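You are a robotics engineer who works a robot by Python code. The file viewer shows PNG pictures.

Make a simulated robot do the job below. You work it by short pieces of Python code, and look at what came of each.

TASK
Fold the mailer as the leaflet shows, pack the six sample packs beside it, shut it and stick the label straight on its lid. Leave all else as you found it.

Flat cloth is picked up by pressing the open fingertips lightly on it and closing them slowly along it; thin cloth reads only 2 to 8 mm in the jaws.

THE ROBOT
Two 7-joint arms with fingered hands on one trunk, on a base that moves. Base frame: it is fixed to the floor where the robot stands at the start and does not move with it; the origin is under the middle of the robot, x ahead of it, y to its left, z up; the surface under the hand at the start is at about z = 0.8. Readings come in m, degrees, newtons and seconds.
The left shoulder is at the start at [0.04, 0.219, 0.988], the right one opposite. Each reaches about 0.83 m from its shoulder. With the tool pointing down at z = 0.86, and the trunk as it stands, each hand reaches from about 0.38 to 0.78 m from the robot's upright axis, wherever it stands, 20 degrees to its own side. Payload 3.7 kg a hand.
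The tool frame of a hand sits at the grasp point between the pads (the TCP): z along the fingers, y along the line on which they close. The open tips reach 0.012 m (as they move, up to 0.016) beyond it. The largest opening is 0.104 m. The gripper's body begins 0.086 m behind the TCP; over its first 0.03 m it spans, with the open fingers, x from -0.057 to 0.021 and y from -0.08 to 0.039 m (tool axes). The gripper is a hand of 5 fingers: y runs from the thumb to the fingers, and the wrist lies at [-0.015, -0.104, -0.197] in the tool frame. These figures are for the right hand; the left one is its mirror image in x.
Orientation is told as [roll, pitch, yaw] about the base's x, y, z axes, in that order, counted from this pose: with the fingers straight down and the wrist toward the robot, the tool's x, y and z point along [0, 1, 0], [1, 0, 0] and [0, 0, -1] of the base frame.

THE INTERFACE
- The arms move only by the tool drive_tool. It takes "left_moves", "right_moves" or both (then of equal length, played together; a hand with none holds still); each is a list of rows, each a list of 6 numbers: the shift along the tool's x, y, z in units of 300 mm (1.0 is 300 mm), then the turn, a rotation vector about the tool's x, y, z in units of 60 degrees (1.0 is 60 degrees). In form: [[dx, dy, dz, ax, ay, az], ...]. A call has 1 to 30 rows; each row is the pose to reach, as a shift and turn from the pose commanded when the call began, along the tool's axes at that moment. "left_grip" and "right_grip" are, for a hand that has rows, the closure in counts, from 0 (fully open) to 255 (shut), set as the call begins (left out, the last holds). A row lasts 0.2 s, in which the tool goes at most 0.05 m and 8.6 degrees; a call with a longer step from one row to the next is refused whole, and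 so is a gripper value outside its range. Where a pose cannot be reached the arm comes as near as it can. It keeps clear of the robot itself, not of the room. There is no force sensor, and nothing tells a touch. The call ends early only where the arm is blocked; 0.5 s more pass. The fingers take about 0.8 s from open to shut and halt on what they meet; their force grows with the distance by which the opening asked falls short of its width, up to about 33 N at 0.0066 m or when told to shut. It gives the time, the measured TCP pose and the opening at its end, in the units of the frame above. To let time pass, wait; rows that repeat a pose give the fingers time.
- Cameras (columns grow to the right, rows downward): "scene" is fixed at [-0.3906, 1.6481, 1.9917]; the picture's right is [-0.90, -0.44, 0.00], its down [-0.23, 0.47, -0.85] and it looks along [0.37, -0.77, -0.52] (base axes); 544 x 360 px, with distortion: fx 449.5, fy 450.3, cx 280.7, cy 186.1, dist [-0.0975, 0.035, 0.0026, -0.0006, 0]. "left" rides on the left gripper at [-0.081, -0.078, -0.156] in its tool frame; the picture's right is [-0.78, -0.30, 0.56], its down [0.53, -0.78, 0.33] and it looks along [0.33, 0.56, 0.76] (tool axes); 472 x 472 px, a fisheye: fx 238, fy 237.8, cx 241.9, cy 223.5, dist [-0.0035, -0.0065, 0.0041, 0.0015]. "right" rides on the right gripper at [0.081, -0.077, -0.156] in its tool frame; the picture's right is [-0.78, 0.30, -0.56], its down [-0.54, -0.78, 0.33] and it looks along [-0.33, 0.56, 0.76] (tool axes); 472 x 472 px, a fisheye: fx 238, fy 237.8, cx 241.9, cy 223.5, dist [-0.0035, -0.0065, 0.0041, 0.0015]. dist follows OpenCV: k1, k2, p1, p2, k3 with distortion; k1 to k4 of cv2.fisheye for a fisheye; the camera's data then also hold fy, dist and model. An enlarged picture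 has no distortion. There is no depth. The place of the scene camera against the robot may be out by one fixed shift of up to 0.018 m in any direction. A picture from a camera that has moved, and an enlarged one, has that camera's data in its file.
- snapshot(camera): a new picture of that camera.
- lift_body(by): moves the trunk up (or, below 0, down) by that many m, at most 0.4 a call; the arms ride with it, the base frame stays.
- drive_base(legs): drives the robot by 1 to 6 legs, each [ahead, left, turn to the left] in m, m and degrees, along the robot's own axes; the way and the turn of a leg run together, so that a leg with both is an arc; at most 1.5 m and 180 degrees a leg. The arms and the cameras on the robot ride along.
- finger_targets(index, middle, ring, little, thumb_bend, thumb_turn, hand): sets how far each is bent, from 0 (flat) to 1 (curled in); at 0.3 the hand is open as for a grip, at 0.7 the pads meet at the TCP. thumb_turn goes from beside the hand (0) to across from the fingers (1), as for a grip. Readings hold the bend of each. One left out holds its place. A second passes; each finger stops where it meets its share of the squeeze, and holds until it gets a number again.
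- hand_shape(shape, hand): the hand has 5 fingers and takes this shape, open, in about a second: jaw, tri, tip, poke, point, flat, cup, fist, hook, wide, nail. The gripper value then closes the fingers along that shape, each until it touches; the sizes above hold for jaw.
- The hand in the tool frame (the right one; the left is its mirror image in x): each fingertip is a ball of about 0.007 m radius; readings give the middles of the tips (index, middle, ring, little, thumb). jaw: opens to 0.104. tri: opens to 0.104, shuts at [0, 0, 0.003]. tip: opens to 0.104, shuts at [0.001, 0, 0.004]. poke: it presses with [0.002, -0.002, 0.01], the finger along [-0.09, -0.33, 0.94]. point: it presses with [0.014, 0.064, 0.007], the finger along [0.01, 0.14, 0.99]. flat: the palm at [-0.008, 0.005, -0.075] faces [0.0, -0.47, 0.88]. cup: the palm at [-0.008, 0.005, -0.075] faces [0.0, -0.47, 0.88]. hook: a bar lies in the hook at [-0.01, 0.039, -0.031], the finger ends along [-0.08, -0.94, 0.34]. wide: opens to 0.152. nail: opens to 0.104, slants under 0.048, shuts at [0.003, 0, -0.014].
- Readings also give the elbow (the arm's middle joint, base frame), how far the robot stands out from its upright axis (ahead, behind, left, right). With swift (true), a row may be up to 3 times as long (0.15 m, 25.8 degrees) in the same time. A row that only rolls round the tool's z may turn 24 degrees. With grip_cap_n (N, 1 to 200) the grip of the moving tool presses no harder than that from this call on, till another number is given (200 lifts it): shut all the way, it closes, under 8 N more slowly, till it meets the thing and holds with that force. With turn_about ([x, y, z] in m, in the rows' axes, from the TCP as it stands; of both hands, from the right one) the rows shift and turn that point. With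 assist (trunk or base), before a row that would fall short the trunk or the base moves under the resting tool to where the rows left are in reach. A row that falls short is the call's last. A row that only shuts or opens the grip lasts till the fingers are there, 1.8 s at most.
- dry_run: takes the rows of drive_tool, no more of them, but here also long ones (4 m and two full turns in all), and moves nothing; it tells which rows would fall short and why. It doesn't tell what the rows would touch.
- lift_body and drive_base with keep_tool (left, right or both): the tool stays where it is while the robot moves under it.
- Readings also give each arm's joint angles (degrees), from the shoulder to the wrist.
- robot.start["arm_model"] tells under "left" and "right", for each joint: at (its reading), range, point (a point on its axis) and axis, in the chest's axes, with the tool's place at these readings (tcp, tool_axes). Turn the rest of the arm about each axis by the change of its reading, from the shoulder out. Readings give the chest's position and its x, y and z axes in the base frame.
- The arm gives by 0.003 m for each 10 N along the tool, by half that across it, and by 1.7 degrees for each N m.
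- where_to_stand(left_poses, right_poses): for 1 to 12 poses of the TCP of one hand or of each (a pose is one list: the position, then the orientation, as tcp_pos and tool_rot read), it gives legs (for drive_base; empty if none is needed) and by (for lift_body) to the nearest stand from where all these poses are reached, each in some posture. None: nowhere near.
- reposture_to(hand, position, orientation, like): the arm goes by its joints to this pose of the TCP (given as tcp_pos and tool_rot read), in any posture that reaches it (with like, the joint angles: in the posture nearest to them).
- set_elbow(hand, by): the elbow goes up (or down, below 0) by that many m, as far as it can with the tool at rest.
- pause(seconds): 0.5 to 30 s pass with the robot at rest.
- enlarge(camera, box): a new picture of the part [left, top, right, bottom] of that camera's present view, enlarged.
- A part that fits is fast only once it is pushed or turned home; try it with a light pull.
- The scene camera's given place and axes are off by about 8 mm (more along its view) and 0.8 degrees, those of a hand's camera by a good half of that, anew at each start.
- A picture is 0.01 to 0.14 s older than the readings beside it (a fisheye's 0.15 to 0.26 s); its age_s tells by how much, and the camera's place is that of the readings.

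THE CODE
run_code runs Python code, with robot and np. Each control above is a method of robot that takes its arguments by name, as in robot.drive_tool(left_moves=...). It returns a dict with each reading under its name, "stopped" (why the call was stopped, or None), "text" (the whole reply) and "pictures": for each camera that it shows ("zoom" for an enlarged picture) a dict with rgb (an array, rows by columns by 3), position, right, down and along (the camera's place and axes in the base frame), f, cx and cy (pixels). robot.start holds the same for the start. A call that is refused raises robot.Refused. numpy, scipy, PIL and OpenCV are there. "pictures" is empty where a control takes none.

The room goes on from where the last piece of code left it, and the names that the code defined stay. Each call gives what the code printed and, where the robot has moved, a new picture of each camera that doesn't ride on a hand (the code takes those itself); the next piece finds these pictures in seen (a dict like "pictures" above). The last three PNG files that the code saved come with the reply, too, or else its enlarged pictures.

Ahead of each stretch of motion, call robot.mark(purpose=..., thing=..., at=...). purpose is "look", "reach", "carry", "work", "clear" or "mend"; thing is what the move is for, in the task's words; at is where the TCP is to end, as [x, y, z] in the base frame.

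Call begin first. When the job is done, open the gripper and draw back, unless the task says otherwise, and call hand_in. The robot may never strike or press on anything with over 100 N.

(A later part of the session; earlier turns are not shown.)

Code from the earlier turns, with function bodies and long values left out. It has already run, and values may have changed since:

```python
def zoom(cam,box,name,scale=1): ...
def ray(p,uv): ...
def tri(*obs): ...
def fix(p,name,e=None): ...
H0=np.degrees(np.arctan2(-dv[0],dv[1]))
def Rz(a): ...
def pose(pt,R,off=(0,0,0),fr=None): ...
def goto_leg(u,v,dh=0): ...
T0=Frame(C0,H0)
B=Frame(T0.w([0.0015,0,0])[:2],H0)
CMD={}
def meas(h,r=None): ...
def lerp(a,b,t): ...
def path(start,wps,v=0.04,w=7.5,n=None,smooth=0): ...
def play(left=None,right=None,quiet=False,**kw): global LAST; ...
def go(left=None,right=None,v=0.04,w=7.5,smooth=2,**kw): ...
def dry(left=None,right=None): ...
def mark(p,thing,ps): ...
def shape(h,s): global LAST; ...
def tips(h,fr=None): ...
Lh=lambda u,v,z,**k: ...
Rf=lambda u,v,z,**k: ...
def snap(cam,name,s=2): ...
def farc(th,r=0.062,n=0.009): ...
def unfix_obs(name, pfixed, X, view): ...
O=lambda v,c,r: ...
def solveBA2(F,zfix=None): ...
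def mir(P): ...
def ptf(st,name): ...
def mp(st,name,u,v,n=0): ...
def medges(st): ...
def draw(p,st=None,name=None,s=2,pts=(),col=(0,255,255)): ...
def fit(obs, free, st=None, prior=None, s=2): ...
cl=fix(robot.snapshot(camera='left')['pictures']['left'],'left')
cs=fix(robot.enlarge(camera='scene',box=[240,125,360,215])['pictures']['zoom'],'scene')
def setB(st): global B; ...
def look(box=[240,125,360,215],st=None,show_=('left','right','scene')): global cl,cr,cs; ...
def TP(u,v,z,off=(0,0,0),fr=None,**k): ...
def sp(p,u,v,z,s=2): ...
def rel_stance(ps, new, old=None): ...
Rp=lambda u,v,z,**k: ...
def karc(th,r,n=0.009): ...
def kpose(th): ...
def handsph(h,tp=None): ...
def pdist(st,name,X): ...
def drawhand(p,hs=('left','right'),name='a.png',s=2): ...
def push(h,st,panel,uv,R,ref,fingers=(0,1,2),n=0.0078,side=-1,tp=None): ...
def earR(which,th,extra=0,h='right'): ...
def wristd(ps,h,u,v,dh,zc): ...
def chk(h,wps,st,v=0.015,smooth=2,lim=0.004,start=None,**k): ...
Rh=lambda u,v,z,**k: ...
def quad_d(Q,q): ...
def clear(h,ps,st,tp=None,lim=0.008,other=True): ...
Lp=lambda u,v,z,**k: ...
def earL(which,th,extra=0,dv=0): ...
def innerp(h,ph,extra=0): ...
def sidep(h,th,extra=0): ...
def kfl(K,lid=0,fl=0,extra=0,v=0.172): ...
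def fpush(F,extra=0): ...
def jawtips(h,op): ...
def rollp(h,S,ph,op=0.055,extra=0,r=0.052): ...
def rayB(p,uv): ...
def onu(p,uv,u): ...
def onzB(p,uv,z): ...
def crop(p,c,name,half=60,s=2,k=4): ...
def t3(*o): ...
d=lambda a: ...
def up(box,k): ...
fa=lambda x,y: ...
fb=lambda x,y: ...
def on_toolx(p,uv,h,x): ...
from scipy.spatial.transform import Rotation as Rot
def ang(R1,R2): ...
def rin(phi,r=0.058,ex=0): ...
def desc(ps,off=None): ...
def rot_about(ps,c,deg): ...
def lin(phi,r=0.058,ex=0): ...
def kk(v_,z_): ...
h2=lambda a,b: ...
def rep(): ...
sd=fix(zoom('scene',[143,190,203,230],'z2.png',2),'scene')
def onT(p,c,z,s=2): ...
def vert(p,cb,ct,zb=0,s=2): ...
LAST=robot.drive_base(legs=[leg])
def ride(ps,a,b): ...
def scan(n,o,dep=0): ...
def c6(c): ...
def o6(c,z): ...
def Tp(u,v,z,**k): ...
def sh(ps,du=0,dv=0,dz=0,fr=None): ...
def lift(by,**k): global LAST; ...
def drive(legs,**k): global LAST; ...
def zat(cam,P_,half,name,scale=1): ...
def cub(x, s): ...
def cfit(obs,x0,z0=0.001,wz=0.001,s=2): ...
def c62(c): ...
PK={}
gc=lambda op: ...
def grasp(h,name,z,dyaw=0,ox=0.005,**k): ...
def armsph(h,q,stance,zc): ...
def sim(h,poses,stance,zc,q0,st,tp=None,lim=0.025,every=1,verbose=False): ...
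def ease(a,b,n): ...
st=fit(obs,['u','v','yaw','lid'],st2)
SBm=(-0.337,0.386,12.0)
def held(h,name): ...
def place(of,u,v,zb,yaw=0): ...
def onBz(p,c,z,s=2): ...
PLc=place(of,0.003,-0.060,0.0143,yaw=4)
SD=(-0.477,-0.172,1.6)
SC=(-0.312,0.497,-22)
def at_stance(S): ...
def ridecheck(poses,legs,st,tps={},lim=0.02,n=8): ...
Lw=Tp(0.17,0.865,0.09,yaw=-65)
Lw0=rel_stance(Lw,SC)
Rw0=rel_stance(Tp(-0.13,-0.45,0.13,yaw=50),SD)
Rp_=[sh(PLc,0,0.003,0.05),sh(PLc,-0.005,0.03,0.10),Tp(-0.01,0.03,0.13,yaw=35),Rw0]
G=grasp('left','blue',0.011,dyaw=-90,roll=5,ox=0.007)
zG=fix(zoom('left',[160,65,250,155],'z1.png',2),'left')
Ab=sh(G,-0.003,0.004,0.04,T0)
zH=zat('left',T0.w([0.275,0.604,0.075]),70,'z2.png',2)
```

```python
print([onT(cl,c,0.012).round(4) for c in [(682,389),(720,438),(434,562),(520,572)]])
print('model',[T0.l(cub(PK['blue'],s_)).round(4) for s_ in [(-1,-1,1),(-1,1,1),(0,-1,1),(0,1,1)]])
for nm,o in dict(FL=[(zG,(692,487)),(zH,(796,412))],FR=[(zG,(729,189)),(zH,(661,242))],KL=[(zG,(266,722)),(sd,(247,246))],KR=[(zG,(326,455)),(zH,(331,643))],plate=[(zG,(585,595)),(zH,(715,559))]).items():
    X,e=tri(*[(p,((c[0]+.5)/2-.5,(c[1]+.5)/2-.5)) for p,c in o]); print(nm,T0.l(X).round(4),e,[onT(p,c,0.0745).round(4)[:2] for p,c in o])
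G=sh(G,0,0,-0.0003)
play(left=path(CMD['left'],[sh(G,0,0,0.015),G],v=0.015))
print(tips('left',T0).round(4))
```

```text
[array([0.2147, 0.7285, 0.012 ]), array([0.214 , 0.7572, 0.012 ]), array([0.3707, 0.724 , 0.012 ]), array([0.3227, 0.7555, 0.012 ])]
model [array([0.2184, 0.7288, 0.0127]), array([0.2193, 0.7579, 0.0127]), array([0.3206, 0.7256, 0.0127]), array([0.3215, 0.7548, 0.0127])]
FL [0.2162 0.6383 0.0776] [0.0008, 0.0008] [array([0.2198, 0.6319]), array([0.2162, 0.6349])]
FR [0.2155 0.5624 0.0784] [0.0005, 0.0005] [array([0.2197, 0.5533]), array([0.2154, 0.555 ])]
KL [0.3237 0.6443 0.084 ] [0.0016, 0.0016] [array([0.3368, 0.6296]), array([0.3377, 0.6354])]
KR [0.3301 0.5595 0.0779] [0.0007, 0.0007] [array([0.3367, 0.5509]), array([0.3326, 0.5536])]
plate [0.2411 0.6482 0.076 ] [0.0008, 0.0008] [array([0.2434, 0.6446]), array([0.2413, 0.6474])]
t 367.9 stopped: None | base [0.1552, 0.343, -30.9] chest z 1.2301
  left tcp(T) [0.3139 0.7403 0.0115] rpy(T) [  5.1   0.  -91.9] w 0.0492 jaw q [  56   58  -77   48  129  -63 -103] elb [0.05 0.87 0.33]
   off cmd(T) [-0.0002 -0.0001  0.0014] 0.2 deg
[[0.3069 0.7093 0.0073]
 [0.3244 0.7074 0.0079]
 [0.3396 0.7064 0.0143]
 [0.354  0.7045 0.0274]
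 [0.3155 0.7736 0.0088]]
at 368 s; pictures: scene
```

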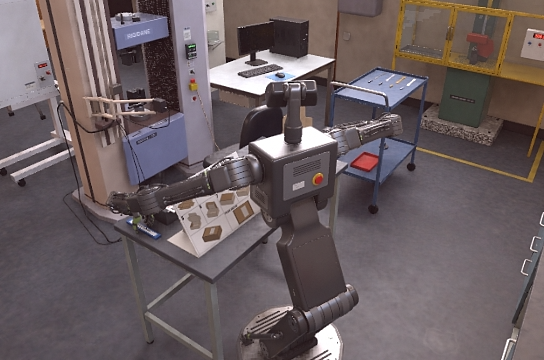

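```python
PK['blue'][0]=0.318
play(left=[G],left_grip=255,grip_cap_n=26)
print(tips('left',T0).round(4)); assert 0.018<LAST['left_width']<0.034
Pg,Rg=meas('left'); ofb=Rg.T@(T0.w([0.318,0.7405,0])-Pg); ofb[1]=0; print(ofb)
Rrel=Rg.T@(T0.R@Rz(PK['blue'][2]))   # pack axes in tool
Lc=Tp(0.19,0.85,0.135,yaw=-75,roll=5)
mark('carry','blue sample pack',TP(0,0,0.05))
play(left=path(CMD['left'],[sh(G,0,0,0.01)],n=2)+path(sh(G,0,0,0.01),[sh(G,-0.005,0.02,0.06,T0),Lc],v=0.03,smooth=2))
look([110,140,290,275],None,show_=('left','scene'))
```

```text
t 369.6 stopped: None | base [0.1552, 0.343, -30.9] chest z 1.2301
  left tcp(T) [0.3139 0.7403 0.012 ] rpy(T) [  5.2   0.  -91.9] w 0.0213 jaw q [  56   58  -77   48  129  -63 -103] elb [0.05 0.87 0.33]
   off cmd(T) [-0.0002 -0.0001  0.0019] 0.2 deg
[[0.3087 0.7232 0.0078]
 [0.3246 0.7225 0.0094]
 [0.3411 0.7242 0.0153]
 [0.3545 0.724  0.0279]
 [0.3135 0.7603 0.0098]]
[0.003  0.     0.0123]
t 372.2 stopped: None | base [0.1551, 0.343, -30.9] chest z 1.2228
  left tcp(T) [0.1902 0.8511 0.1327] rpy(T) [  5.1  -0.2 -75. ] w 0.0207 jaw q [ 50 101 -76  92 138 -50 -87] elb [-0.1   0.99  0.46]
   off cmd(T) [ 0.0002  0.0011 -0.0023] 0.2 deg
at 372 s; pictures: scene, a.png, c.png
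```

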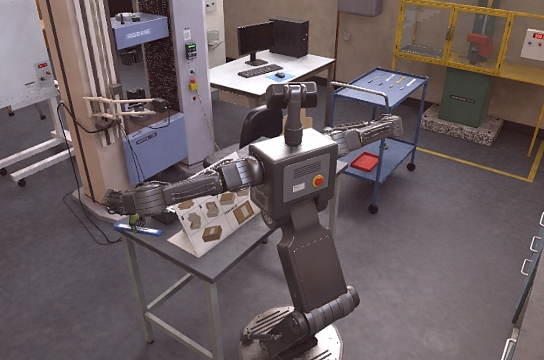

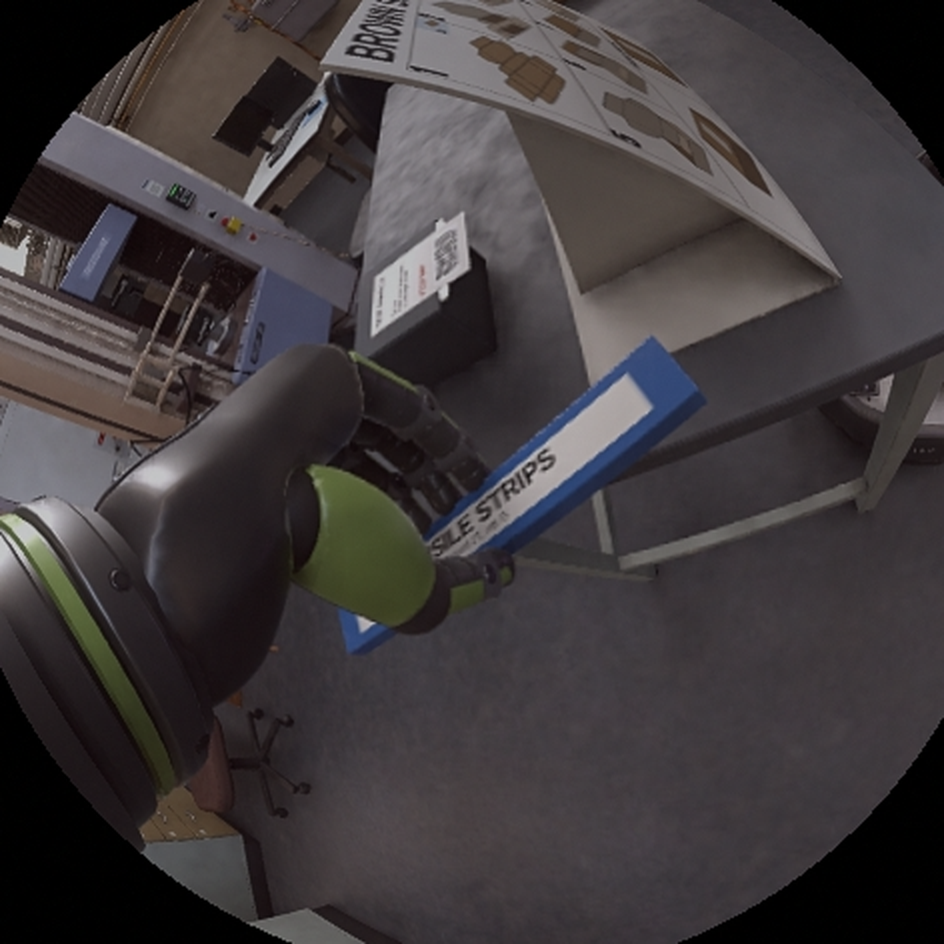

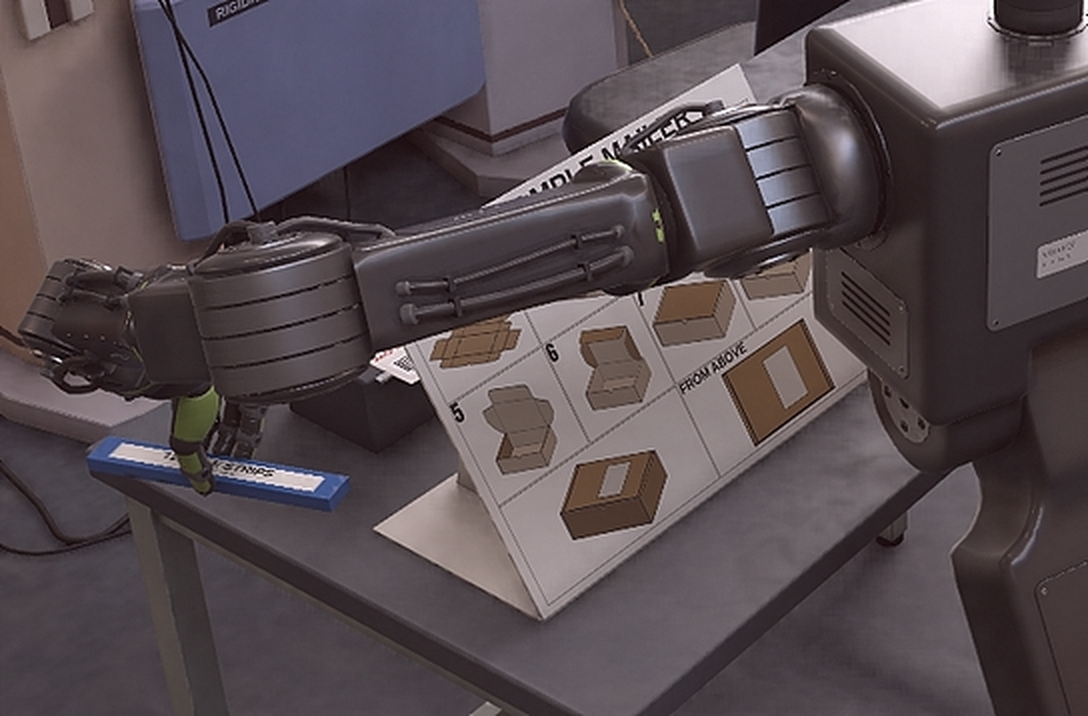

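```python
def inhand(h,p,c,ofz):
    P,R=meas(h); a,d_=ray(p,((c[0]+.5)/2-.5,(c[1]+.5)/2-.5)); a=Rrel.T@(R.T@(a-P)-ofb); d_=Rrel.T@R.T@d_; return (a+d_*(ofz-a[2])/d_[2]).round(4)
print([inhand('left',cl,c,0.011) for c in [(652,336),(699,389),(349,651)]])
print([inhand('left',cs,c,0.011) for c in [(85,459),(113,436),(350,477),(330,500)]])
S1=(-0.47,0.44,1.6)
ridecheck({'left':CMD['left'],'right':CMD['right']},[S1,SD],st)
def legs_to(Ss):
    x,y,h=LAST['robot x, y, heading']; out=[]
    for S in Ss:
        t=T0.w([S[0],S[1],0]); th=H0+S[2]-h; d_=Rz(-h-th/2)@np.array([t[0]-x,t[1]-y,0]); a=np.radians(th)/2; k=a/np.sin(a) if abs(a)>1e-6 else 1
        out.append([float(d_[0]*k),float(d_[1]*k),float(th)]); x,y,h=t[0],t[1],H0+S[2]
    return out
print(legs_to([S1,SD]))
```

```text
[array([-0.1027, -0.0239,  0.011 ]), array([-0.1048,  0.0054,  0.011 ]), array([0.0973, 0.0189, 0.011 ])]
[array([0.1011, 0.0233, 0.011 ]), array([ 0.0995, -0.008 ,  0.011 ]), array([-0.097 , -0.0252,  0.011 ]), array([-0.0983,  0.0037,  0.011 ])]
(-0.47, 0.44, 1.6) 1.0 left [-0.148  0.964  0.135] []
(-0.47, 0.44, 1.6) 1.0 right [-0.124  0.165  0.132] []
(-0.477, -0.172, 1.6) 1.0 left [-0.155  0.352  0.135] []
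(-0.477, -0.172, 1.6) 1.0 right [-0.131 -0.447  0.132] []
[[-0.14674108177004072, -0.08200629100324525, 23.187885646298255], [-0.02408531370410669, -0.611565938933632, 0.0]]
at 372 s; pictures: none, as the robot has not moved
```

```python
Rrel=Rrel@Rz(5.0); ofb=ofb+Rrel@np.array([-0.001,-0.0013,0])
drive(legs_to([S1,SD]))
look([240,105,360,195],st)
```

```text
t 377.3 stopped: None | base [-0.1153, -0.307, -7.5] chest z 1.2245
  left tcp(T) [-0.1547  0.3364  0.1315] rpy(T) [  4.9  -0.2 -51.7] w 0.0204 jaw q [ 50 101 -76  92 138 -50 -87] elb [-0.48  0.35  0.45]
  right tcp(T) [-0.1267 -0.4635  0.132 ] rpy(T) [-0.1 -0.2 50.3] w 0.0568 jaw q [ 56  92 -78 129  86 -36 -15] elb [-0.41 -0.72  0.42]
stance [-0.474 -0.19 ] 1.8
at 377 s; pictures: scene, a.png, b.png, c.png
```

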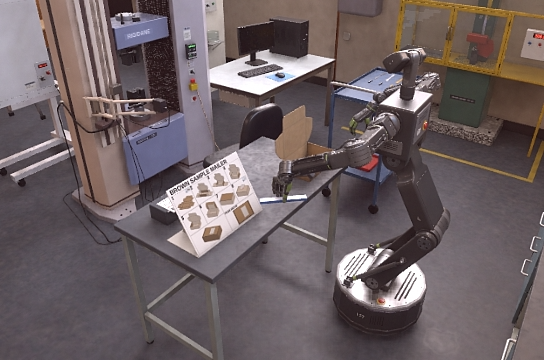

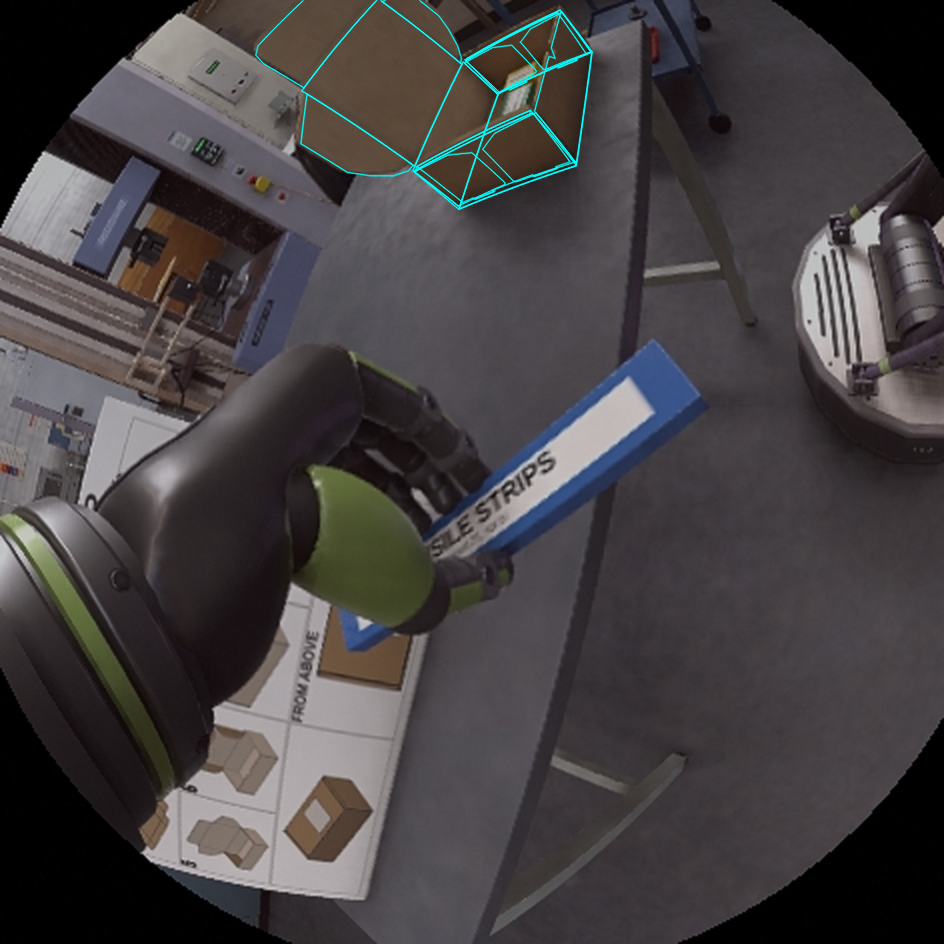

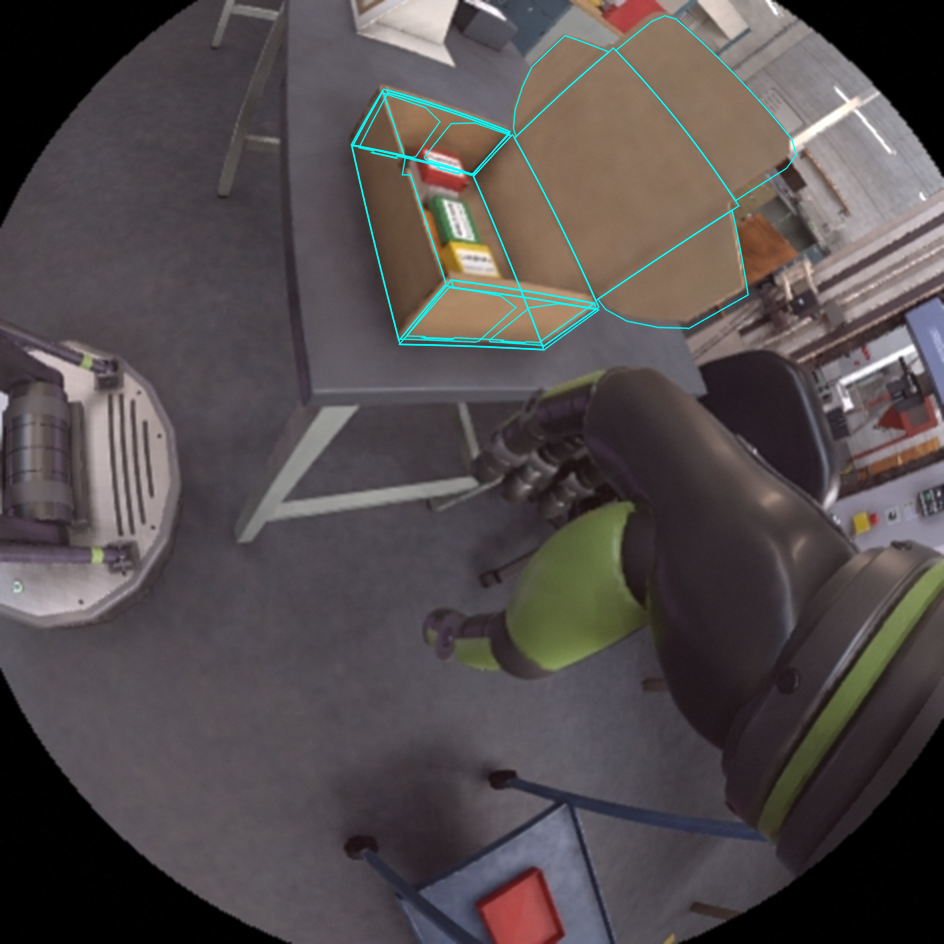

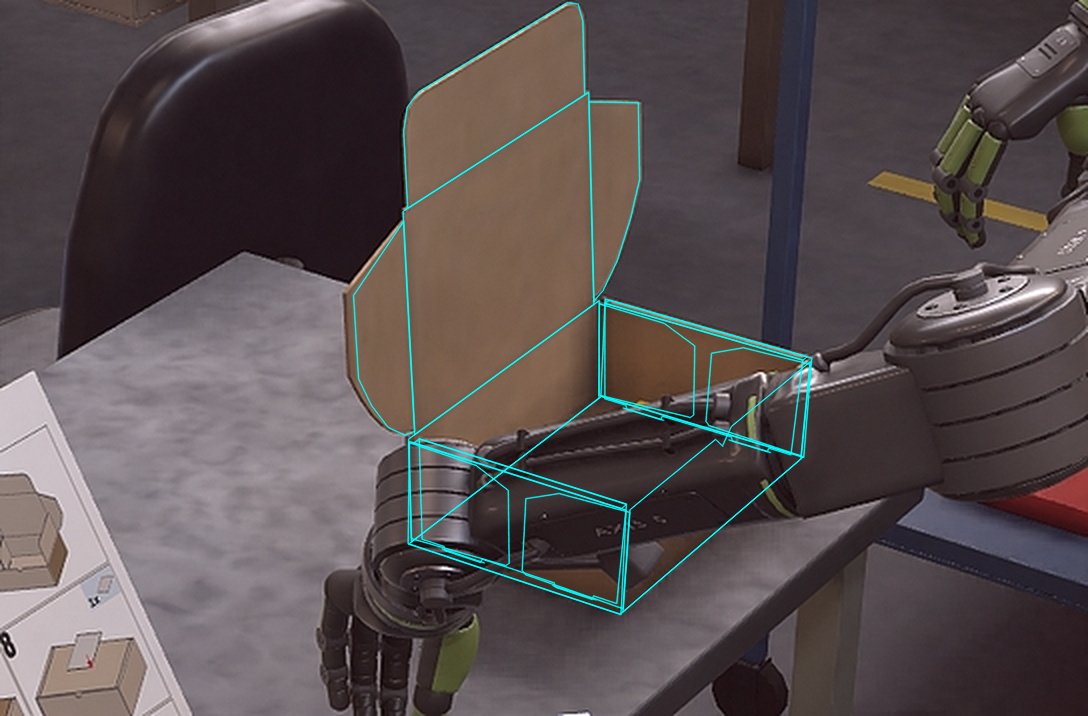

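```python
st['flL']=0
def bpose(u,v,z,tilt=3):
    Rp=B.R@Rot.from_euler('x',tilt,degrees=True).as_matrix()@Rz(90); R=Rp@Rrel.T; return (B.w([u,v,z])-R@ofb,R)
PLc=bpose(0.002,0.0,0.0355); Hv=bpose(0.0,0.0,0.088)
wps=[lerp(CMD['left'],bpose(-0.03,0.05,0.125),0.55),bpose(-0.01,0.015,0.12),Hv]
SDm=(-0.474,-0.19,1.8)
sim('left',path(CMD['left'],wps+[PLc],v=0.03,smooth=2),SDm,1.225,LAST['left_joint angles'],st,tp=jawtips('left',0.045))
for p in path(CMD['left'],wps,v=0.04,smooth=2)[-8:]:
    print([B.l(p[0]+p[1]@(ofb+Rrel@np.array([s_*0.102,0,0]))).round(3) for s_ in (-1,1)])
go(left=wps,v=0.035)
look([240,105,360,195],st,show_=('left','right'))
```

```text
[array([-0.121,  0.147,  0.119]), array([-0.047,  0.338,  0.125])]
[array([-0.103,  0.109,  0.119]), array([-0.041,  0.303,  0.125])]
[array([-0.085,  0.07 ,  0.118]), array([-0.036,  0.268,  0.125])]
[array([-0.068,  0.033,  0.117]), array([-0.03 ,  0.233,  0.125])]
[array([-0.05 , -0.005,  0.116]), array([-0.023,  0.197,  0.125])]
[array([-0.032, -0.042,  0.114]), array([-0.017,  0.161,  0.123])]
[array([-0.014, -0.078,  0.108]), array([-0.01 ,  0.126,  0.118])]
[array([-0.   , -0.102,  0.083]), array([0.   , 0.102, 0.093])]
t 381.4 stopped: None | base [-0.1153, -0.307, -7.5] chest z 1.2233
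  left tcp(T) [ 0.0235 -0.1658  0.1007] rpy(T) [ 8.4  0.1 -3.6] w 0.0205 jaw q [ 55  14 -71  99  20 -94  61] elb [-0.18  0.1   0.25]
   off cmd(T) [ 0.0027 -0.0035  0.0009] 0.3 deg
at 381 s; pictures: scene, a.png, b.png
```

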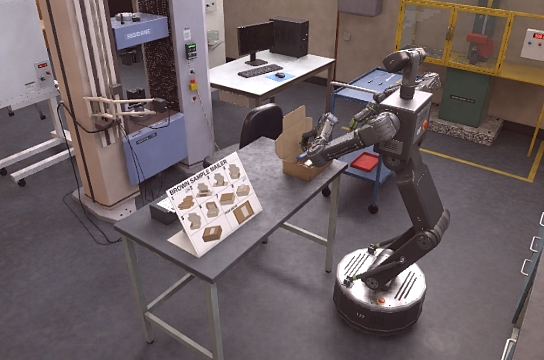

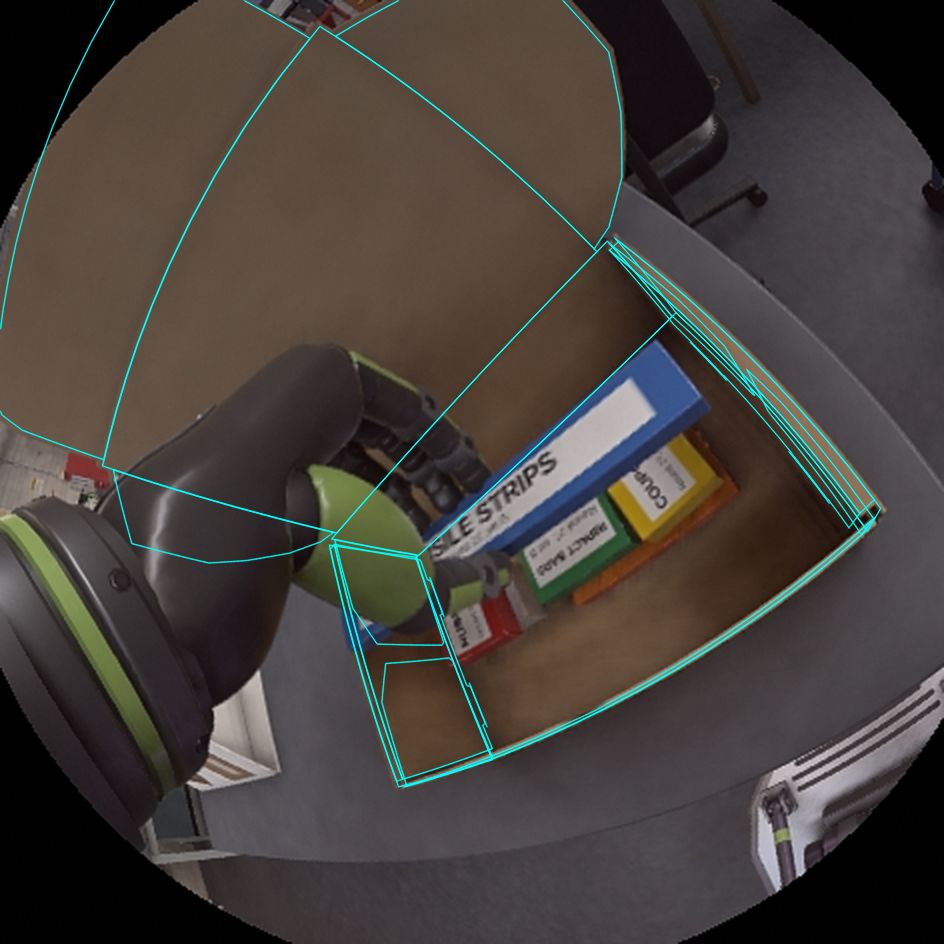

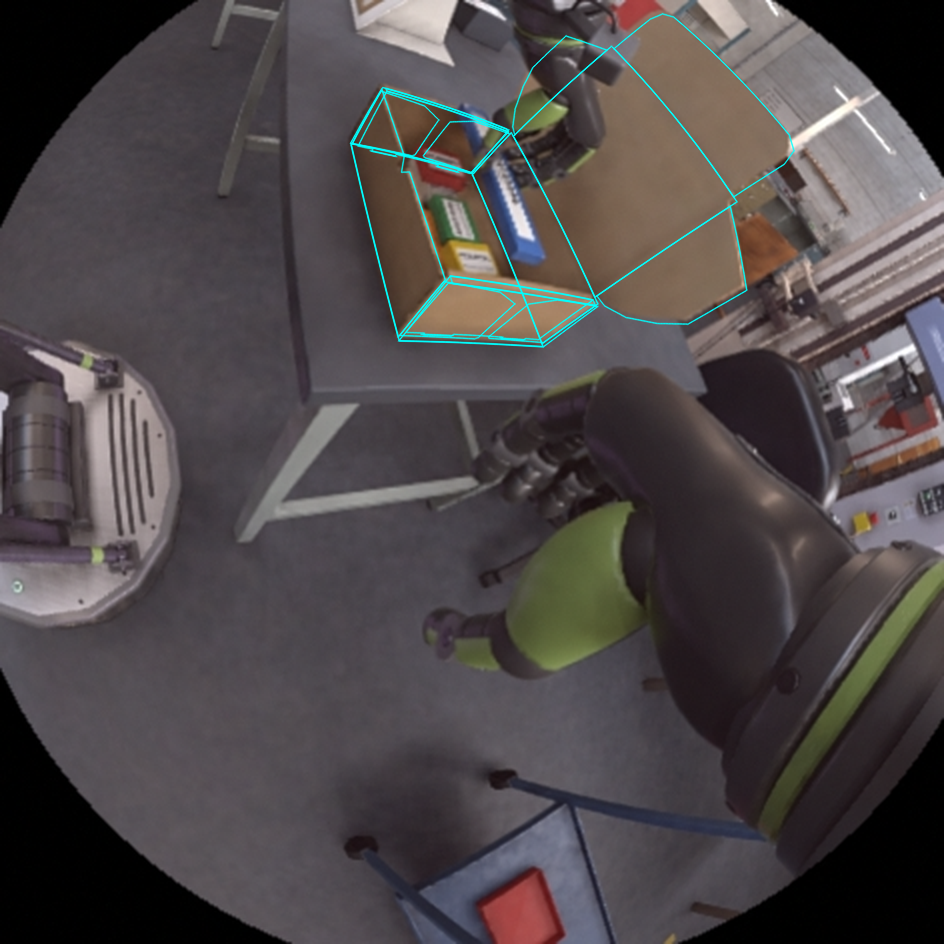

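```python
print([inhand('left',cl,c,0.011) for c in [(653,340),(701,393),(348,648)]])
PLc=bpose(0.0,0.002,0.0350)
play(left=path(CMD['left'],[sh(PLc,0,0,0.012)],v=0.016)+path(sh(PLc,0,0,0.012),[PLc],n=2))
P,R=meas('left'); print([B.l(P+R@(ofb+Rrel@np.array([s_*0.102,0,0]))).round(4) for s_ in (-1,0,1)])
look([240,105,360,195],None,show_=('left','right'))
```

```text
[array([-0.102 , -0.0107,  0.011 ]), array([-0.1019,  0.0186,  0.011 ]), array([0.1007, 0.01  , 0.011 ])]
t 382.8 stopped: None | base [-0.1153, -0.307, -7.5] chest z 1.2247
  left tcp(T) [ 0.0227 -0.1614  0.0511] rpy(T) [ 8.7 -0.2 -3.6] w 0.0205 jaw q [ 50  15 -73  94  15 -87  62] elb [-0.2   0.1   0.23]
   off cmd(T) [ 0.0019 -0.0011  0.0043] 0.7 deg
[array([ 0.002 , -0.1009,  0.0332]), array([0.002 , 0.001 , 0.0393]), array([0.002 , 0.1028, 0.0455])]
at 383 s; pictures: scene, a.png, b.png
```

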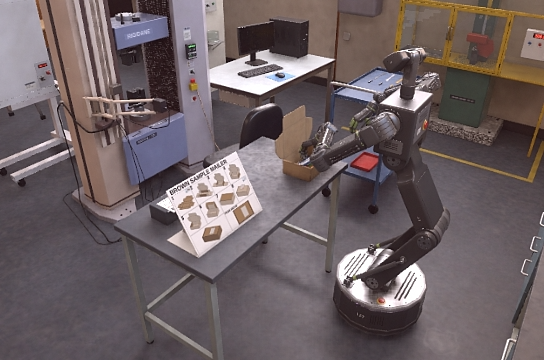

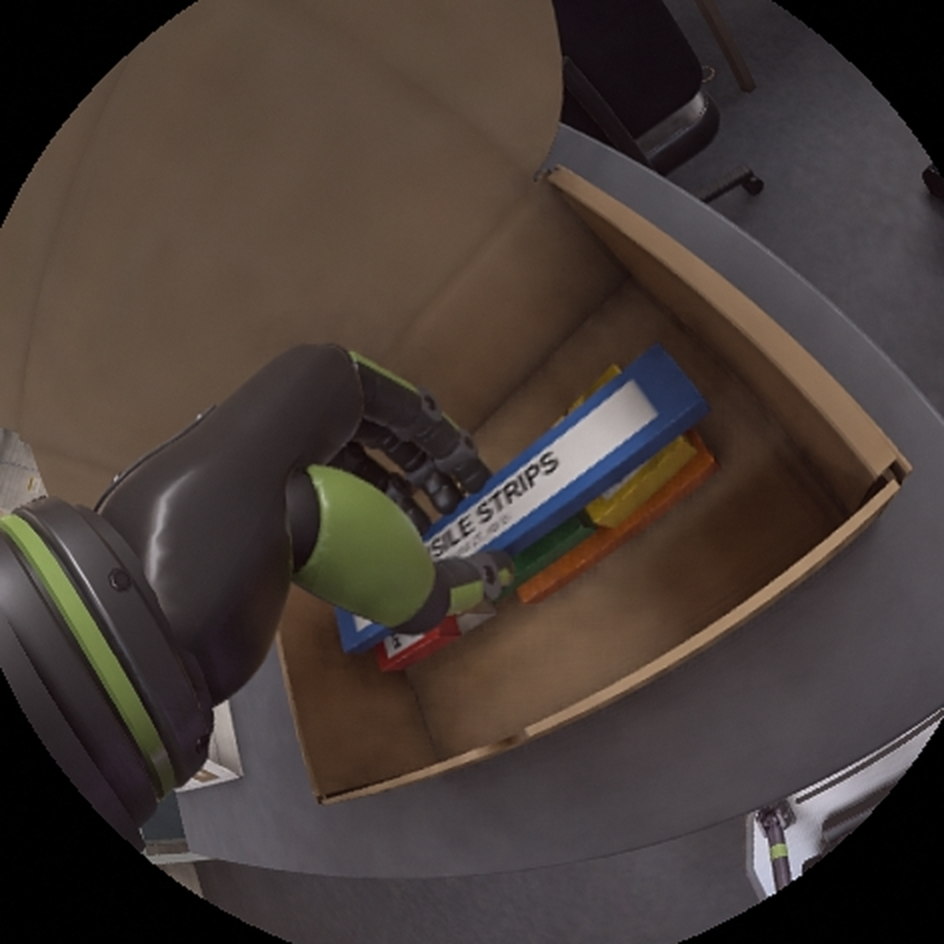

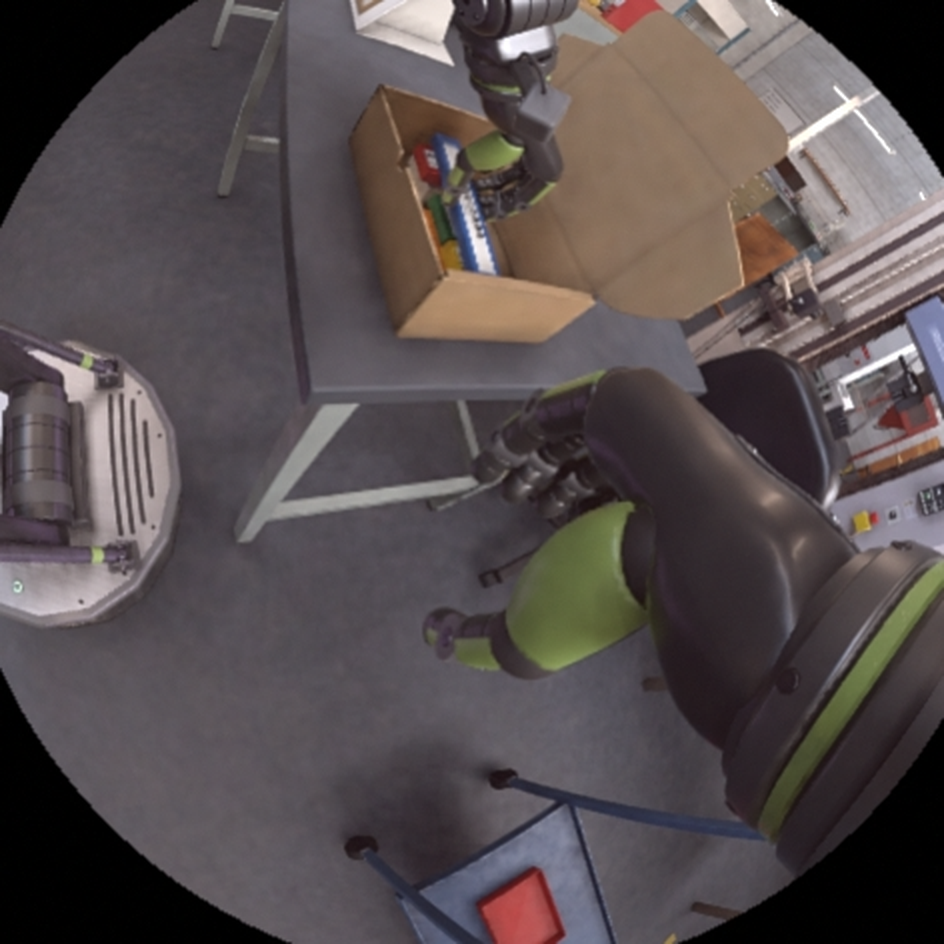

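```python
def sideR(h,psi,inc):
    s_=1 if h=='right' else -1; p,i=np.radians([psi,inc])
    z=np.array([np.cos(i)*np.cos(p),s_*np.cos(i)*np.sin(p),-np.sin(i)]); y=np.array([np.sin(p),-s_*np.cos(p),0]); return B.R@np.column_stack([np.cross(y,z),y,z])
def hingept(h,s_=0.266,st_=None): return B.l(mp(st_ or st,'lid',s_,-0.118 if h=='right' else 0.118))
def fl(h,th,r,n,psi,inc=22,off=(0,0,0.003),s_=0.266,du=0):
    sg=-1 if h=='right' else 1; t=np.radians(th); H=hingept(h,s_)
    X=H+r*np.array([-np.sin(t),sg*np.cos(t),0])+n*np.array([np.cos(t),sg*np.sin(t),0])+[du,0,0]
    return pose(X,sideR(h,psi,inc),off,B)
print(hingept('right'),hingept('left'))
pre={h:fl(h,0,0.10,0,82) for h in ('left','right')}; pin={h:fl(h,0,0.041,0,82) for h in ('left','right')}
tw={h:[fl(h,th,0.041,0,ps) for th,ps in ((3,72),(12,62),(25,52),(40,41),(55,29),(66,21),(74,15))] for h in ('left','right')}
Lout=[sh(PLc,0,0,0.04),sh(PLc,-0.015,0.02,0.085),lerp(sh(PLc,-0.03,0.14,0.11),pre['left'],0.35),fl('left',0,0.135,-0.02,75),pre['left']]
Rout=[fl('right',0,0.15,-0.02,75),pre['right']]
print('L'); qL=sim('left',path(CMD['left'],Lout+[pin['left']],v=0.03,w=10,smooth=2),SDm,1.225,LAST['left_joint angles'],st,tp=jawtips('left',0.045)); print(qL.round())
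print('R'); qR=sim('right',path(CMD['right'],Rout+[pin['right']],v=0.03,w=10,smooth=2),SDm,1.225,LAST['right_joint angles'],st,tp=jawtips('right',0.045)); print(qR.round())
for h,q in (('left',qL),('right',qR)):
    sim(h,tw[h][-1:],SDm,1.225,q,dict(st,flL=74,flR=74),tp=jawtips(h,0.004),verbose=True)
print(clear('left',tw['left'][-1],dict(st,flL=74,flR=74),other=tw['right'][-1]))
pad=lambda a,n:a+[a[-1]]*(n-len(a))
dry(left=Lout+[pin['left']]+tw['left'],right=pad(Rout,len(Lout))+[pin['right']]+tw['right'])
```

```text
[ 0.093  -0.118   0.1847] [0.093  0.118  0.1847]
L
[ 26.  32. -14.  85.  83. -46.  28.]
R
[ 25.  28. -13.  88.  76. -46.  32.]
0 [ 0.07  -0.027  0.186] [  8  -3 -23 113 -50 -66 120] err 0.000 0.0 elb [-0.38  0.01  0.11] ['flL~th 1']
0 [ 0.077 -0.287  0.186] [  9  -4 -27 110 -53 -69 123] err 0.000 0.0 elb [-0.36 -0.37  0.12] ['flR~th 1']
['flL~f2 6']
every row is in reach
left fingertips at the last pose, as now bent (base frame): [[0.46, -0.221, 0.993], [0.454, -0.22, 0.978], [0.443, -0.218, 0.964], [0.429, -0.211, 0.954], [0.442, -0.256, 0.988]]
right fingertips at the last pose, as now bent (base frame): [[0.422, -0.526, 0.992], [0.415, -0.527, 0.976], [0.406, -0.529, 0.962], [0.389, -0.532, 0.954], [0.41, -0.456, 0.987]]
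at 383 s; pictures: scene
```

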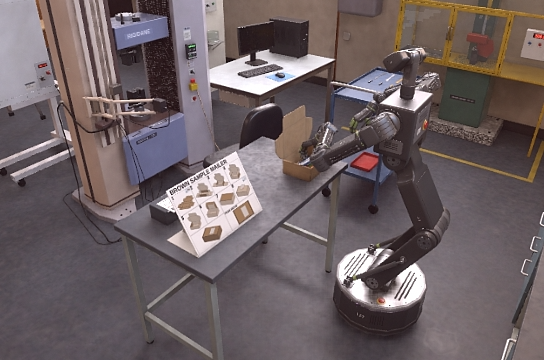

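```python
mark('clear','blue sample pack',Lout[1])
play(left=[PLc],left_grip=gc(0.046),quiet=True)
PL_=path(CMD['left'],Lout+[pin['left']],v=0.035,w=8,smooth=2); PR_=path(CMD['right'],Rout+[pin['right']],v=0.035,w=8,n=len(PL_),smooth=2); print(len(PL_),len(PR_))
mark('reach','side flaps of the lid',pin['right'])
play(left=PL_,right=PR_,right_grip=gc(0.046))
look([240,105,360,195],st)
```

```text
16 16
t 387.7 stopped: None | base [-0.1153, -0.307, -7.5] chest z 1.2226
  left tcp(T) [0.1114 0.0066 0.1853] rpy(T) [-68.    0.2  10. ] w 0.0464 jaw q [ 32  45 -33  87  97 -32  29] elb [-0.31  0.25  0.24]
  right tcp(T) [ 0.1209 -0.3196  0.1849] rpy(T) [68.2  0.1 -6.3] w 0.0462 jaw q [ 58  54 -77  89 135  -9  11] elb [-0.25 -0.65  0.32]
   off cmd(T) [ 0.0009  0.001  -0.0005] 0.5 deg
   off cmd(T) [ 0.0015 -0.0019 -0.0009] 0.3 deg
at 388 s; pictures: scene, a.png, b.png, c.png
```

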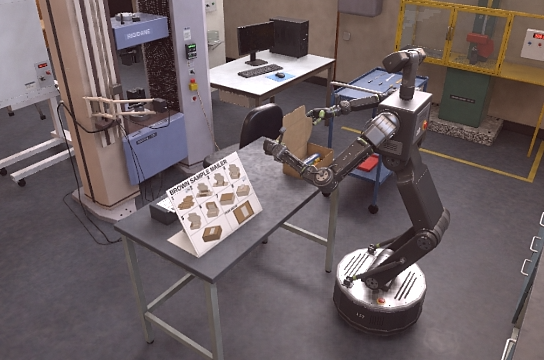

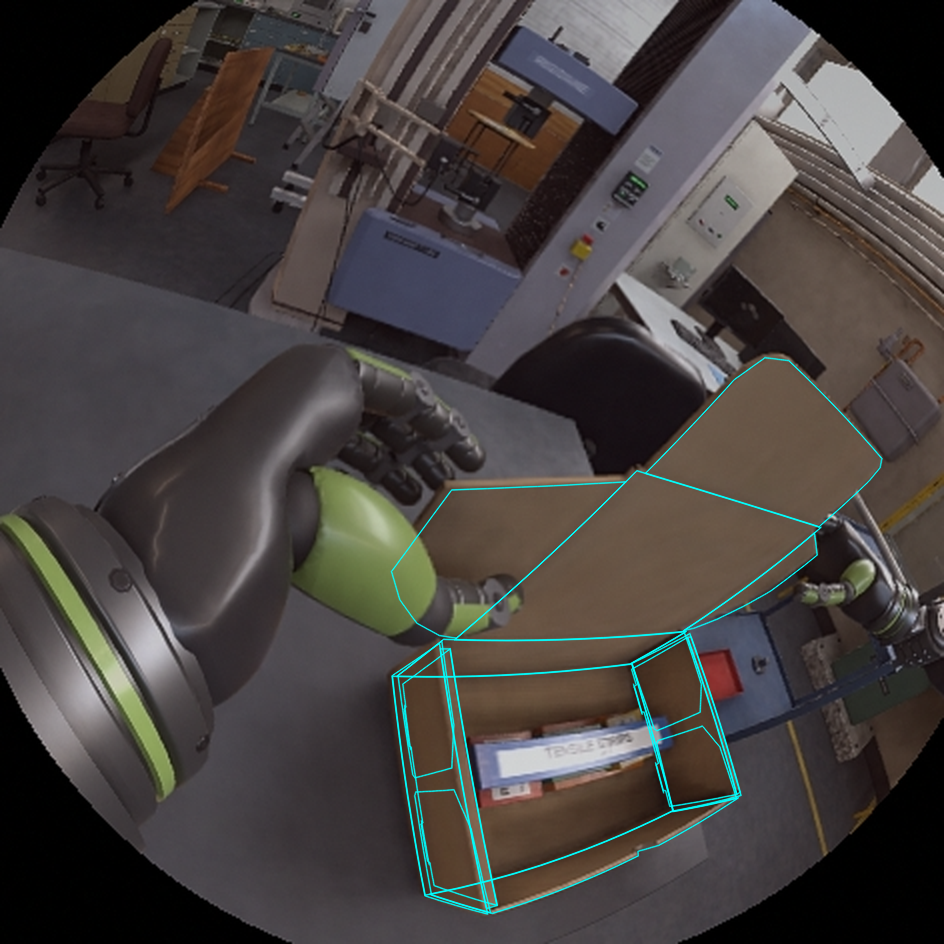

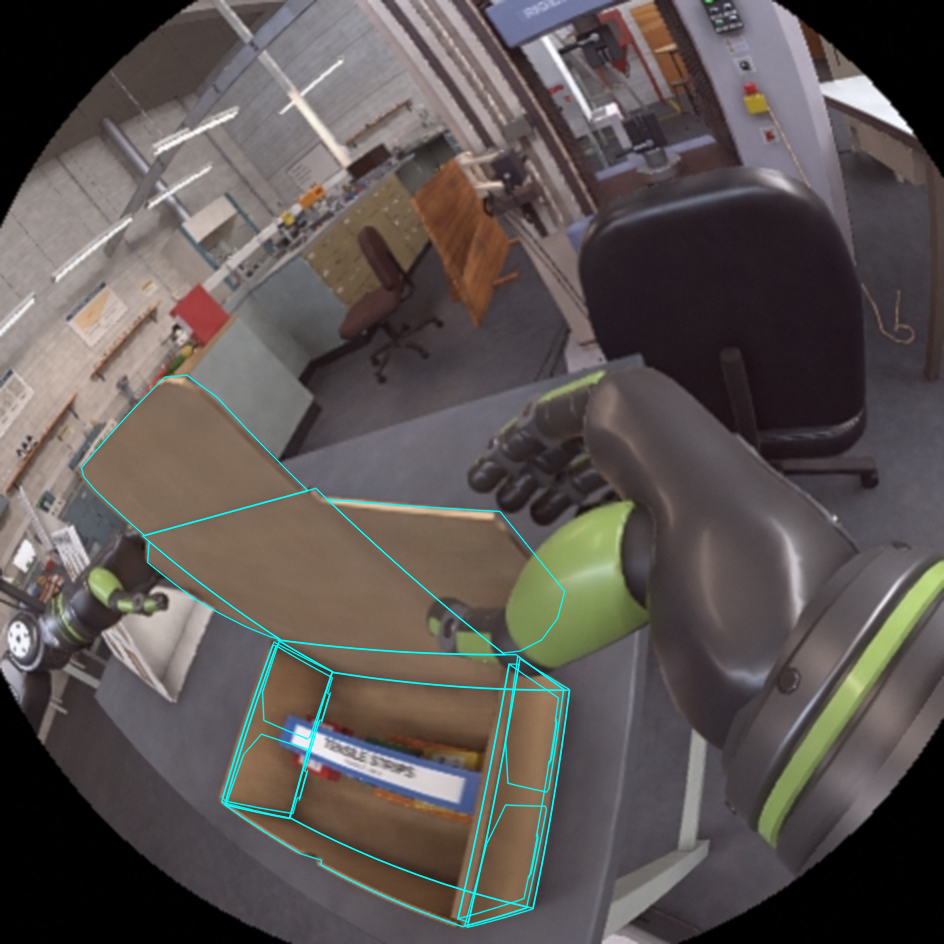

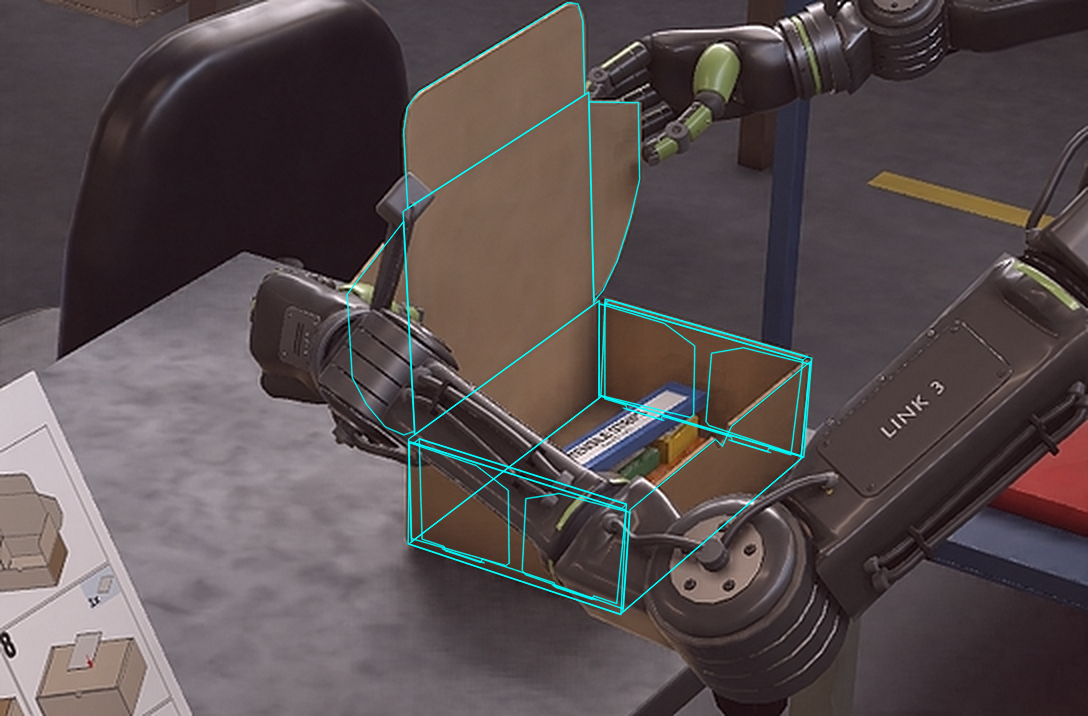

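```python
mark('work','side flaps of the lid',tw['right'][-1])
play(left=[pin['left']],right=[pin['right']],left_grip=255,right_grip=255,grip_cap_n=18)
go(left=tw['left'][:3],right=tw['right'][:3],v=0.01,w=6,smooth=0)
look([240,105,360,195],dict(st,flL=25,flR=25),show_=('left','right'))
```

```text
t 390.4 stopped: None | base [-0.1153, -0.307, -7.5] chest z 1.2225
  left tcp(T) [0.1113 0.0058 0.1845] rpy(T) [-67.9   0.2   9.9] w 0.0 jaw q [ 32  45 -33  87  97 -32  29] elb [-0.31  0.25  0.23]
  right tcp(T) [ 0.1206 -0.3181  0.1849] rpy(T) [68.2  0.1 -6.3] w 0.0 jaw q [ 58  54 -77  89 135  -9  11] elb [-0.25 -0.65  0.32]
   off cmd(T) [ 0.0008  0.0002 -0.0013] 0.4 deg
   off cmd(T) [ 0.0012 -0.0004 -0.0009] 0.3 deg
t 392.0 stopped: None | base [-0.1153, -0.307, -7.5] chest z 1.2265
  left tcp(T) [0.0936 0.0024 0.1855] rpy(T) [-67.4  -0.3  39.5] w 0.0 jaw q [ 12  29 -16 111  15 -42  94] elb [-0.37  0.18  0.15]
  right tcp(T) [ 0.101  -0.3168  0.187 ] rpy(T) [ 68.2  -0.3 -36.6] w 0.0 jaw q [  83   51 -116  112  162   51    8] elb [-0.21 -0.64  0.39]
   off cmd(T) [ 0.0016  0.0017 -0.0003] 0.7 deg
   off cmd(T) [ 0.0003 -0.0029  0.0012] 0.4 deg
at 392 s; pictures: scene, a.png, b.png
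```

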